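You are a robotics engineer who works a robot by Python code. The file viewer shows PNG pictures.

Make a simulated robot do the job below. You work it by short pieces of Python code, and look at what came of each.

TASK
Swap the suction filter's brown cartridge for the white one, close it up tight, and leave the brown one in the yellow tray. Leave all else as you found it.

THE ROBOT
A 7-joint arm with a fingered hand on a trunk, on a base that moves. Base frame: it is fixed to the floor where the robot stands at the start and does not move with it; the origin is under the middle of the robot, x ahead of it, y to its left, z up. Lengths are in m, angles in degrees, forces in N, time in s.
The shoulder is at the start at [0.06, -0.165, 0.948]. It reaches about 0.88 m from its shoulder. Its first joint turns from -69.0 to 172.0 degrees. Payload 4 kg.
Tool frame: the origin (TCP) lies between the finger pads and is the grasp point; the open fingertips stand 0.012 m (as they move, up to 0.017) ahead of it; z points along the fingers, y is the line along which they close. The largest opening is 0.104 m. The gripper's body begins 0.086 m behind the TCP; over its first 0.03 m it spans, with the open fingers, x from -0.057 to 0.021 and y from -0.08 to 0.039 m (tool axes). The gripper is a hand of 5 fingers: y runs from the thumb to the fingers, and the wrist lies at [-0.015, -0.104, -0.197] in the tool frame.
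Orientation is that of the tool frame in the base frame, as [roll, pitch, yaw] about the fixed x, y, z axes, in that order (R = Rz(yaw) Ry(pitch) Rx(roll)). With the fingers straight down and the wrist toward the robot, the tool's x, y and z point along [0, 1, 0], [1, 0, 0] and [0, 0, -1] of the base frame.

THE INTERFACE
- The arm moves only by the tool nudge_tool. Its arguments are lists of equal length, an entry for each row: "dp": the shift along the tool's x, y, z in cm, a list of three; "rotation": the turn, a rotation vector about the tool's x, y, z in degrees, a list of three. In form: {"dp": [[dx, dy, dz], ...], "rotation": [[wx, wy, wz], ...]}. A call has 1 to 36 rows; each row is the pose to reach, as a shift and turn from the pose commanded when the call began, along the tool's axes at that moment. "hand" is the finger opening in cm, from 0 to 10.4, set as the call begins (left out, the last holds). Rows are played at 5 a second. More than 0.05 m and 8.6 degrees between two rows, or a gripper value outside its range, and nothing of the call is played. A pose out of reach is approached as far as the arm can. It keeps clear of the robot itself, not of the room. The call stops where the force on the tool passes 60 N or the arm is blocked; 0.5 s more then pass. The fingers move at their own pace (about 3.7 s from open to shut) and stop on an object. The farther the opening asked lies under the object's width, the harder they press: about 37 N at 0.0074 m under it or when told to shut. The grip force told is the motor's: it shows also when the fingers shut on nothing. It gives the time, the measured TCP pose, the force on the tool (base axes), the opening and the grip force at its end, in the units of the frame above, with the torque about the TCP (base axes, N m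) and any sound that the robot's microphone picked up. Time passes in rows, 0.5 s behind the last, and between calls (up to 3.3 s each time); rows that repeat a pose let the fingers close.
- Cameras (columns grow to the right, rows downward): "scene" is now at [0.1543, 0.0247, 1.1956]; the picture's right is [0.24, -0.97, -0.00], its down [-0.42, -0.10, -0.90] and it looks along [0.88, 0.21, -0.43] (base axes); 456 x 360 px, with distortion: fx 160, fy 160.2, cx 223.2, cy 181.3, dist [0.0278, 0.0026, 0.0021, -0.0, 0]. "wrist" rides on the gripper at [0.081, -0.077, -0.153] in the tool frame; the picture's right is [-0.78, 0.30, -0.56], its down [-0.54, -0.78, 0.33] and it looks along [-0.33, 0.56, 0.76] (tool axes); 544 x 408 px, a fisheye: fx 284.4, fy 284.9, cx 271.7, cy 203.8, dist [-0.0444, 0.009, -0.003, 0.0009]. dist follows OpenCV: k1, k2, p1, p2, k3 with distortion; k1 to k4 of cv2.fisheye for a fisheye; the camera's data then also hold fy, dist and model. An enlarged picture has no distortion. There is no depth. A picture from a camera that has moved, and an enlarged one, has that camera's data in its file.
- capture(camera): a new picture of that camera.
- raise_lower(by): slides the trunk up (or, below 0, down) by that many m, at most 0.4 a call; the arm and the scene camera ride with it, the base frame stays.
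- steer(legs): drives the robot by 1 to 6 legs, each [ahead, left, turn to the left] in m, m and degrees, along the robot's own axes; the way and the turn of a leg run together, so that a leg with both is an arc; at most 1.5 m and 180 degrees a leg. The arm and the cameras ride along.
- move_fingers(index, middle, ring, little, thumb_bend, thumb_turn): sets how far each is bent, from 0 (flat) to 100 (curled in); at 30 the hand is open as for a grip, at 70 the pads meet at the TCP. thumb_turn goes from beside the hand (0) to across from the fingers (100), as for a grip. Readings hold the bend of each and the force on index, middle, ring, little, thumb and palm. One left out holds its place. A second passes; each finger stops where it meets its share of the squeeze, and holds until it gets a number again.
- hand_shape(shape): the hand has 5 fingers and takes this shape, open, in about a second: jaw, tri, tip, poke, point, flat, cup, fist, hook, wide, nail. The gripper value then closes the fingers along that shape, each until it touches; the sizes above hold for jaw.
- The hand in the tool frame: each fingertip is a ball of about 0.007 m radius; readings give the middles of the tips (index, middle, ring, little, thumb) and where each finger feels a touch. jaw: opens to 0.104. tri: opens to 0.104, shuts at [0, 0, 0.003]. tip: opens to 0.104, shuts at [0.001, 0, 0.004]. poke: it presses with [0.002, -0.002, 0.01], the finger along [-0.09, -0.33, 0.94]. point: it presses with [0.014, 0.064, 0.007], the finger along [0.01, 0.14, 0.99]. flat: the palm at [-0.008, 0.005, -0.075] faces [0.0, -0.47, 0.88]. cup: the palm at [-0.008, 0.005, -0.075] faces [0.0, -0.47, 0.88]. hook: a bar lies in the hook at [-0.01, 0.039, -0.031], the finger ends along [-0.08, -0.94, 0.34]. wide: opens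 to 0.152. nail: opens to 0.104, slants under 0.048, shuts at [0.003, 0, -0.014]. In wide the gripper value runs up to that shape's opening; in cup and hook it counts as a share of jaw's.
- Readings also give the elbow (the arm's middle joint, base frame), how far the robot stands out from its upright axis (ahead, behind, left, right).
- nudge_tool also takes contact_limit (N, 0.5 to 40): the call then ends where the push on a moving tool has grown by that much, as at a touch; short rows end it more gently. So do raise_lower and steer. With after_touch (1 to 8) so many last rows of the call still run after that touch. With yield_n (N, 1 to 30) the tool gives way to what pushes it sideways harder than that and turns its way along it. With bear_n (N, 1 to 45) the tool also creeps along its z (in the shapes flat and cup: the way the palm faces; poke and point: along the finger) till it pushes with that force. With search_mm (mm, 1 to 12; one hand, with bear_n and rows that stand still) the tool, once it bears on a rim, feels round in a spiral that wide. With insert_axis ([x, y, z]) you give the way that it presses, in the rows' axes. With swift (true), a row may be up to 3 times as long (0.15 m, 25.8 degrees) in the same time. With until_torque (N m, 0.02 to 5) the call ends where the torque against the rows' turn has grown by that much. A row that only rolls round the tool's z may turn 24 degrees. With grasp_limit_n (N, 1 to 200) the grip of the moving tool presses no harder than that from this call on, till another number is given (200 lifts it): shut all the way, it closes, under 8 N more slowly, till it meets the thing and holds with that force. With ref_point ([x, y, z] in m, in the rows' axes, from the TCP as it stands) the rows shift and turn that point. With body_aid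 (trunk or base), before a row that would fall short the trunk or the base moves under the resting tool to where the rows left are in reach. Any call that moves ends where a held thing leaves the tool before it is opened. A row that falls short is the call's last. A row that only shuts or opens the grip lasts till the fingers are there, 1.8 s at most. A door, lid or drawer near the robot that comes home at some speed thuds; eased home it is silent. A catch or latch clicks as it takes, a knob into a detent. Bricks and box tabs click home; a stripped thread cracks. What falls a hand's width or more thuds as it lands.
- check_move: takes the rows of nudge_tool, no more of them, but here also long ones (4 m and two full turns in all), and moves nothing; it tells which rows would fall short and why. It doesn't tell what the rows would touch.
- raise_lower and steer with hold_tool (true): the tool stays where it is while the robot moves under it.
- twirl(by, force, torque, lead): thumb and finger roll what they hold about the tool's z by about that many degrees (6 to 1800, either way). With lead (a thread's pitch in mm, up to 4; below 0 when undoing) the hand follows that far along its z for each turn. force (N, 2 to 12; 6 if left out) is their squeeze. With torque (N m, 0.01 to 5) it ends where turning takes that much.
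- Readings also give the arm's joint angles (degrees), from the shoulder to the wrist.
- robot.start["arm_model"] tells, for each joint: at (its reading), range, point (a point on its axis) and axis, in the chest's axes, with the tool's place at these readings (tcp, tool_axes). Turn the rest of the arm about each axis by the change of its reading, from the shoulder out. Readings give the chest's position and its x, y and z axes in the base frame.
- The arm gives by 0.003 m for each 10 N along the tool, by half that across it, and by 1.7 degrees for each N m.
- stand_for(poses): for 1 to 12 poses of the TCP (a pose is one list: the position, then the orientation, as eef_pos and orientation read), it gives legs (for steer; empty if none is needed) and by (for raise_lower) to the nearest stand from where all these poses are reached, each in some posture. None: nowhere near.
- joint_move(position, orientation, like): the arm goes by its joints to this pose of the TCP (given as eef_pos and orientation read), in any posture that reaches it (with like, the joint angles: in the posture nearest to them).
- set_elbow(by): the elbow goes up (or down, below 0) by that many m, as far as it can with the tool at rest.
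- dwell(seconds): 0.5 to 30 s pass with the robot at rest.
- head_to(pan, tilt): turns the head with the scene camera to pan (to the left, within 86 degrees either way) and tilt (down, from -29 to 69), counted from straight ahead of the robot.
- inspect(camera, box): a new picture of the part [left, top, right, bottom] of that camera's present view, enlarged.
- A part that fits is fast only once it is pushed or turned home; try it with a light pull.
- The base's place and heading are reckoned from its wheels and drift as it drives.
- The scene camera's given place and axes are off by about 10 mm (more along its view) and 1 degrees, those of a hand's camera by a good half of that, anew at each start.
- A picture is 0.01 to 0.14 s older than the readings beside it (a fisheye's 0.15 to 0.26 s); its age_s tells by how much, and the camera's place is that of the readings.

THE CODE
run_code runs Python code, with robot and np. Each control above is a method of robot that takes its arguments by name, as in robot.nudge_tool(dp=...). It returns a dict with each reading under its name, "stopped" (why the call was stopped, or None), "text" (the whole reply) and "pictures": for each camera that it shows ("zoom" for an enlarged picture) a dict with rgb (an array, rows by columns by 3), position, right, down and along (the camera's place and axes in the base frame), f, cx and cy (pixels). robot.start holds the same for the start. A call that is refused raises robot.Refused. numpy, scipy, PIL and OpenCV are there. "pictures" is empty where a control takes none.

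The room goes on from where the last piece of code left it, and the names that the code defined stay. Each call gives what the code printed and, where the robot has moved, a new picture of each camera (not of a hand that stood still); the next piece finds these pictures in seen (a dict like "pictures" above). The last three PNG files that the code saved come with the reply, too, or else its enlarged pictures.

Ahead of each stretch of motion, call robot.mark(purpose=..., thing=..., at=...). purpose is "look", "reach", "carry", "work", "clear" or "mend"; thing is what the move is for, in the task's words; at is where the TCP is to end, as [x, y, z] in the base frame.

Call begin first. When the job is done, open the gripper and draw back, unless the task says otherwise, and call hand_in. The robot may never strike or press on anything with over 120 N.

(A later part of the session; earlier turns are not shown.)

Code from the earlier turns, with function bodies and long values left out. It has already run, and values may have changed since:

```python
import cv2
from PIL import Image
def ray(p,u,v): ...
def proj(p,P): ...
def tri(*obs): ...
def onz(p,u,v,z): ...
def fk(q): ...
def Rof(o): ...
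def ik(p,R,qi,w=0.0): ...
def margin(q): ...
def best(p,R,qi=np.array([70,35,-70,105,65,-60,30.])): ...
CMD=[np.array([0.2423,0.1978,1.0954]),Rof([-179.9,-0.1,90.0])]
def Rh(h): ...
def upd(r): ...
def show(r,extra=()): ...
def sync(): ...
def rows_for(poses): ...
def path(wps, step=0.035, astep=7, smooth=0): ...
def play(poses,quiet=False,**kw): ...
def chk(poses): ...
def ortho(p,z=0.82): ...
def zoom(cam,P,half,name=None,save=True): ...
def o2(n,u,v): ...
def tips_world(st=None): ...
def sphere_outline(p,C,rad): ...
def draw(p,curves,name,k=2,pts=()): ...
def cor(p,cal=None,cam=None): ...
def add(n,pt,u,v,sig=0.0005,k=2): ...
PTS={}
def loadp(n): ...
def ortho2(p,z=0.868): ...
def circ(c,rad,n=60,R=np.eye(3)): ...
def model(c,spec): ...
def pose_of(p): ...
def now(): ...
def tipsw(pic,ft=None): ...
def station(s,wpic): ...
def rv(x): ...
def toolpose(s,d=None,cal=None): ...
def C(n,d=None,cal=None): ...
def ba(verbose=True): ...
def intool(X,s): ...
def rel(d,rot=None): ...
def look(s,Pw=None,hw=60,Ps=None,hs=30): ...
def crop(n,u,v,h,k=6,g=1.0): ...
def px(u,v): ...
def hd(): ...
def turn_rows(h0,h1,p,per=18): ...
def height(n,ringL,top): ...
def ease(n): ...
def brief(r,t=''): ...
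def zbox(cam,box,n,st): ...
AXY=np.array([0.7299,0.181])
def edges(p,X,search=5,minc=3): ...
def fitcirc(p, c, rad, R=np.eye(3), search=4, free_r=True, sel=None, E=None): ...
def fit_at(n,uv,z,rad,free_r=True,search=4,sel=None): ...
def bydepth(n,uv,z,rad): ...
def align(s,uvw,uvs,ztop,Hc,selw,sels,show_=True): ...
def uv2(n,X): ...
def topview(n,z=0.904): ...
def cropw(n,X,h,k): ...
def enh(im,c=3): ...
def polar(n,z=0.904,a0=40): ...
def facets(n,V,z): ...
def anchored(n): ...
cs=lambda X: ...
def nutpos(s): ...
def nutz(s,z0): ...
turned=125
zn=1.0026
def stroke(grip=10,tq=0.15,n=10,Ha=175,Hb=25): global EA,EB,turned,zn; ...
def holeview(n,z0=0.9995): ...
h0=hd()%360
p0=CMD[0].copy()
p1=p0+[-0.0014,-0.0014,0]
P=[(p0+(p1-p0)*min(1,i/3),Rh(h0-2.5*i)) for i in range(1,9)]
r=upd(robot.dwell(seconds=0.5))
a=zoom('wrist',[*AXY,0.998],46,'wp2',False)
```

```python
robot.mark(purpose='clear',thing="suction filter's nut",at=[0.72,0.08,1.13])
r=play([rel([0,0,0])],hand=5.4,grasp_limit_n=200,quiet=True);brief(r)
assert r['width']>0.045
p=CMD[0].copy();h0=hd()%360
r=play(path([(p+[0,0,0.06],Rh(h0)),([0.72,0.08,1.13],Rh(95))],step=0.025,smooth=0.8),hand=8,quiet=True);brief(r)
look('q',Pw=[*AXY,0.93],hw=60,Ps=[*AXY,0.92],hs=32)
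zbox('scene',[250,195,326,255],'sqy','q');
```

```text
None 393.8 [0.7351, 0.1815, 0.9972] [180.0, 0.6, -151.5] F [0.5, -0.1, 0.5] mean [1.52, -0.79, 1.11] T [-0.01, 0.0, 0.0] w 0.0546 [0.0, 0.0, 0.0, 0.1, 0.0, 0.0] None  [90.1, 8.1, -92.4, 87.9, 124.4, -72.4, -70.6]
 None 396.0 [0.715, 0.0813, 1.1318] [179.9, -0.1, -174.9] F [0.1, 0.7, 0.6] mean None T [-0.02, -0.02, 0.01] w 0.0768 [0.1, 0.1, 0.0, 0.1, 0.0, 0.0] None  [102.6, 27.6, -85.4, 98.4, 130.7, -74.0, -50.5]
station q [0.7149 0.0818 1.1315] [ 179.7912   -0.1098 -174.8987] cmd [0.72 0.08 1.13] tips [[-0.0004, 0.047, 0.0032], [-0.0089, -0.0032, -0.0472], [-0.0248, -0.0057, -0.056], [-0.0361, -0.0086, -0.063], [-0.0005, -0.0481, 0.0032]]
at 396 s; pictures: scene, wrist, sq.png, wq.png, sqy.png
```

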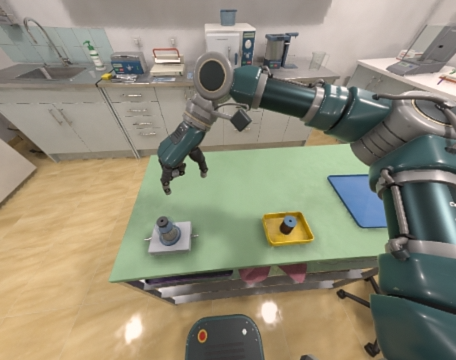

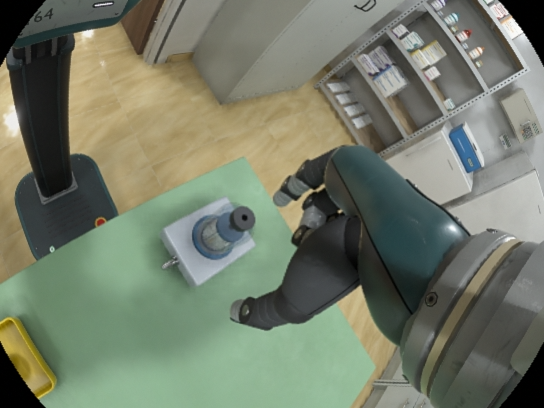

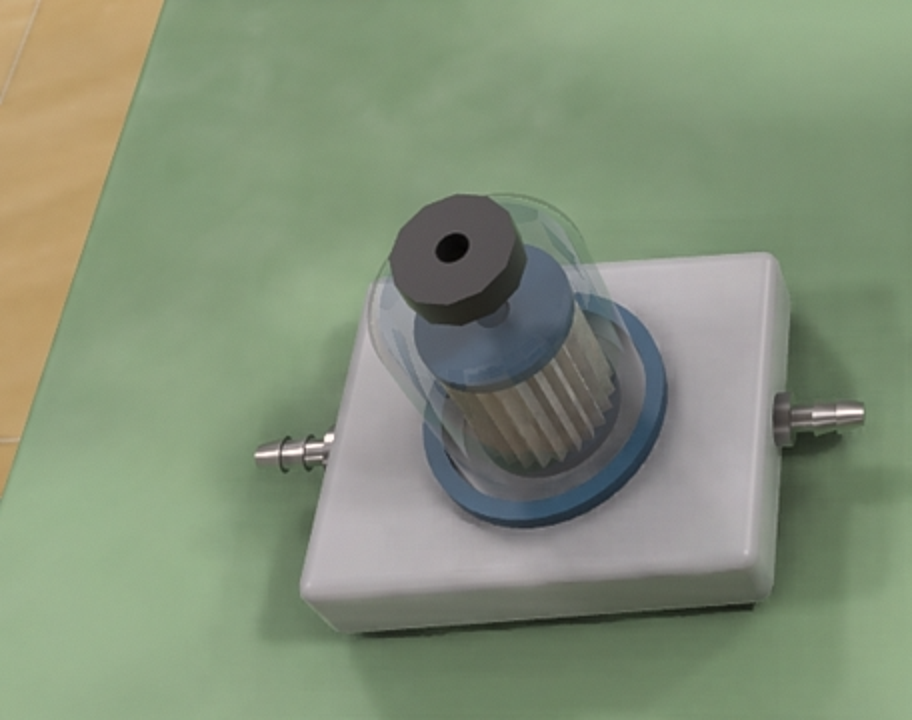

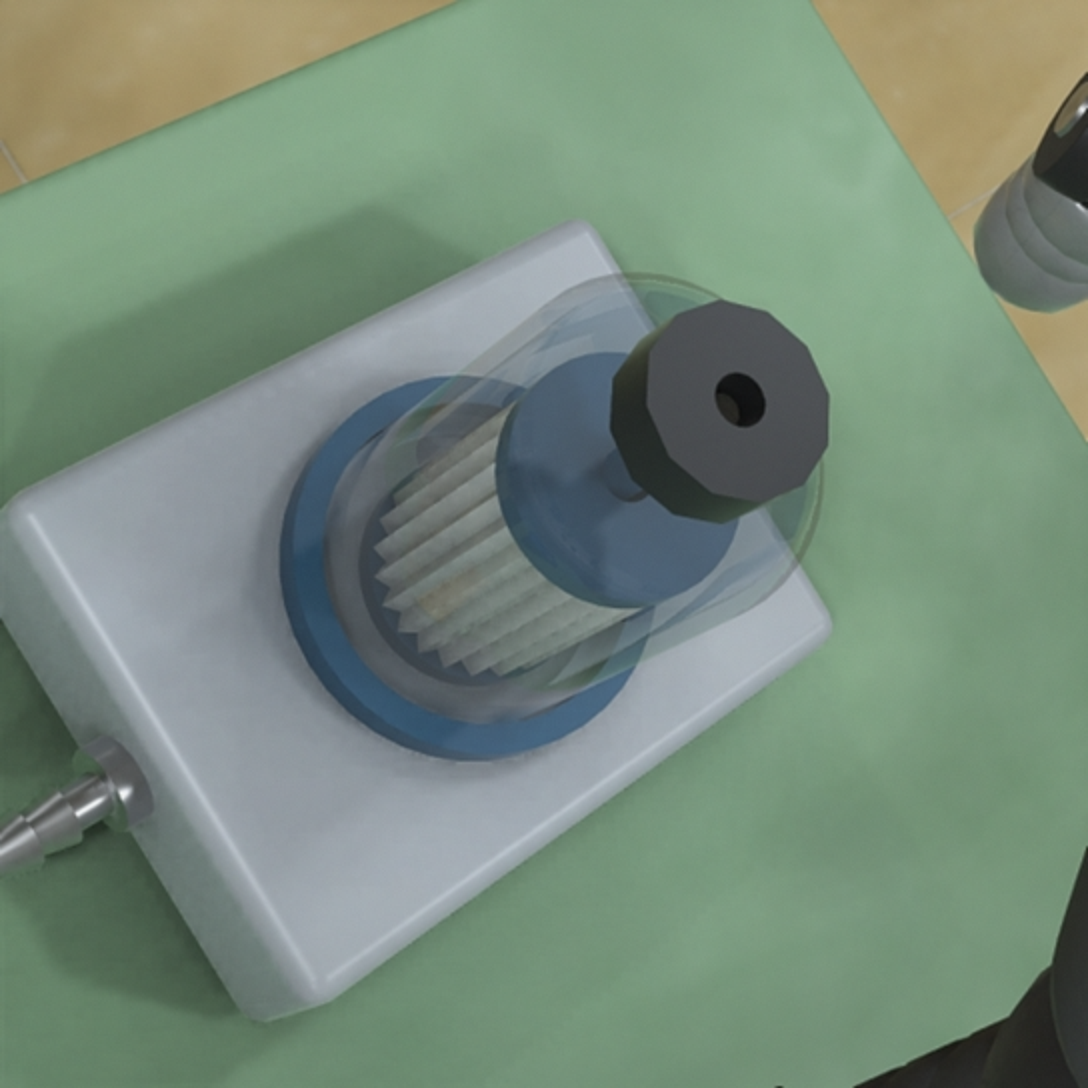

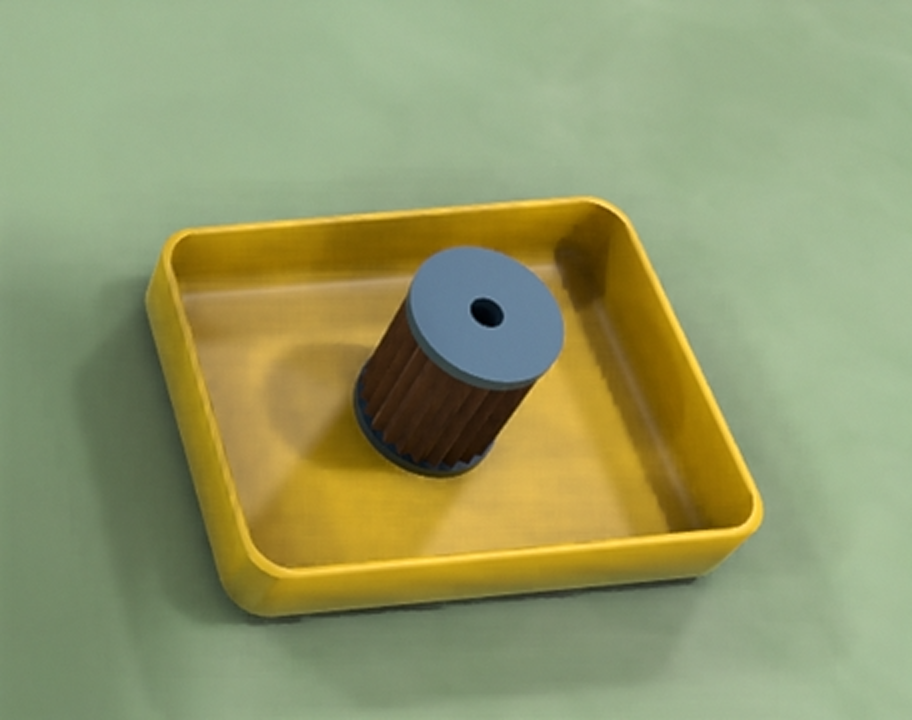

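```python
a=onz(C('sq'),*px(257,457),0.881);b=onz(C('sq'),*px(861,412),0.881);a0,b0=PTS['bL'],PTS['bR']
print('shift mm',((a+b)/2-(a0+b0)/2)[:2]*1000,'turn',np.degrees(np.arctan2(*(a-b)[1::-1])-np.arctan2(*(a0-b0)[1::-1])))
```

```text
shift mm [-0.1053 -5.9907] turn -6.01010382355738
at 396 s; pictures: none, as the robot has not moved
```

Request:
hand_in()

```text
Handed in.
```

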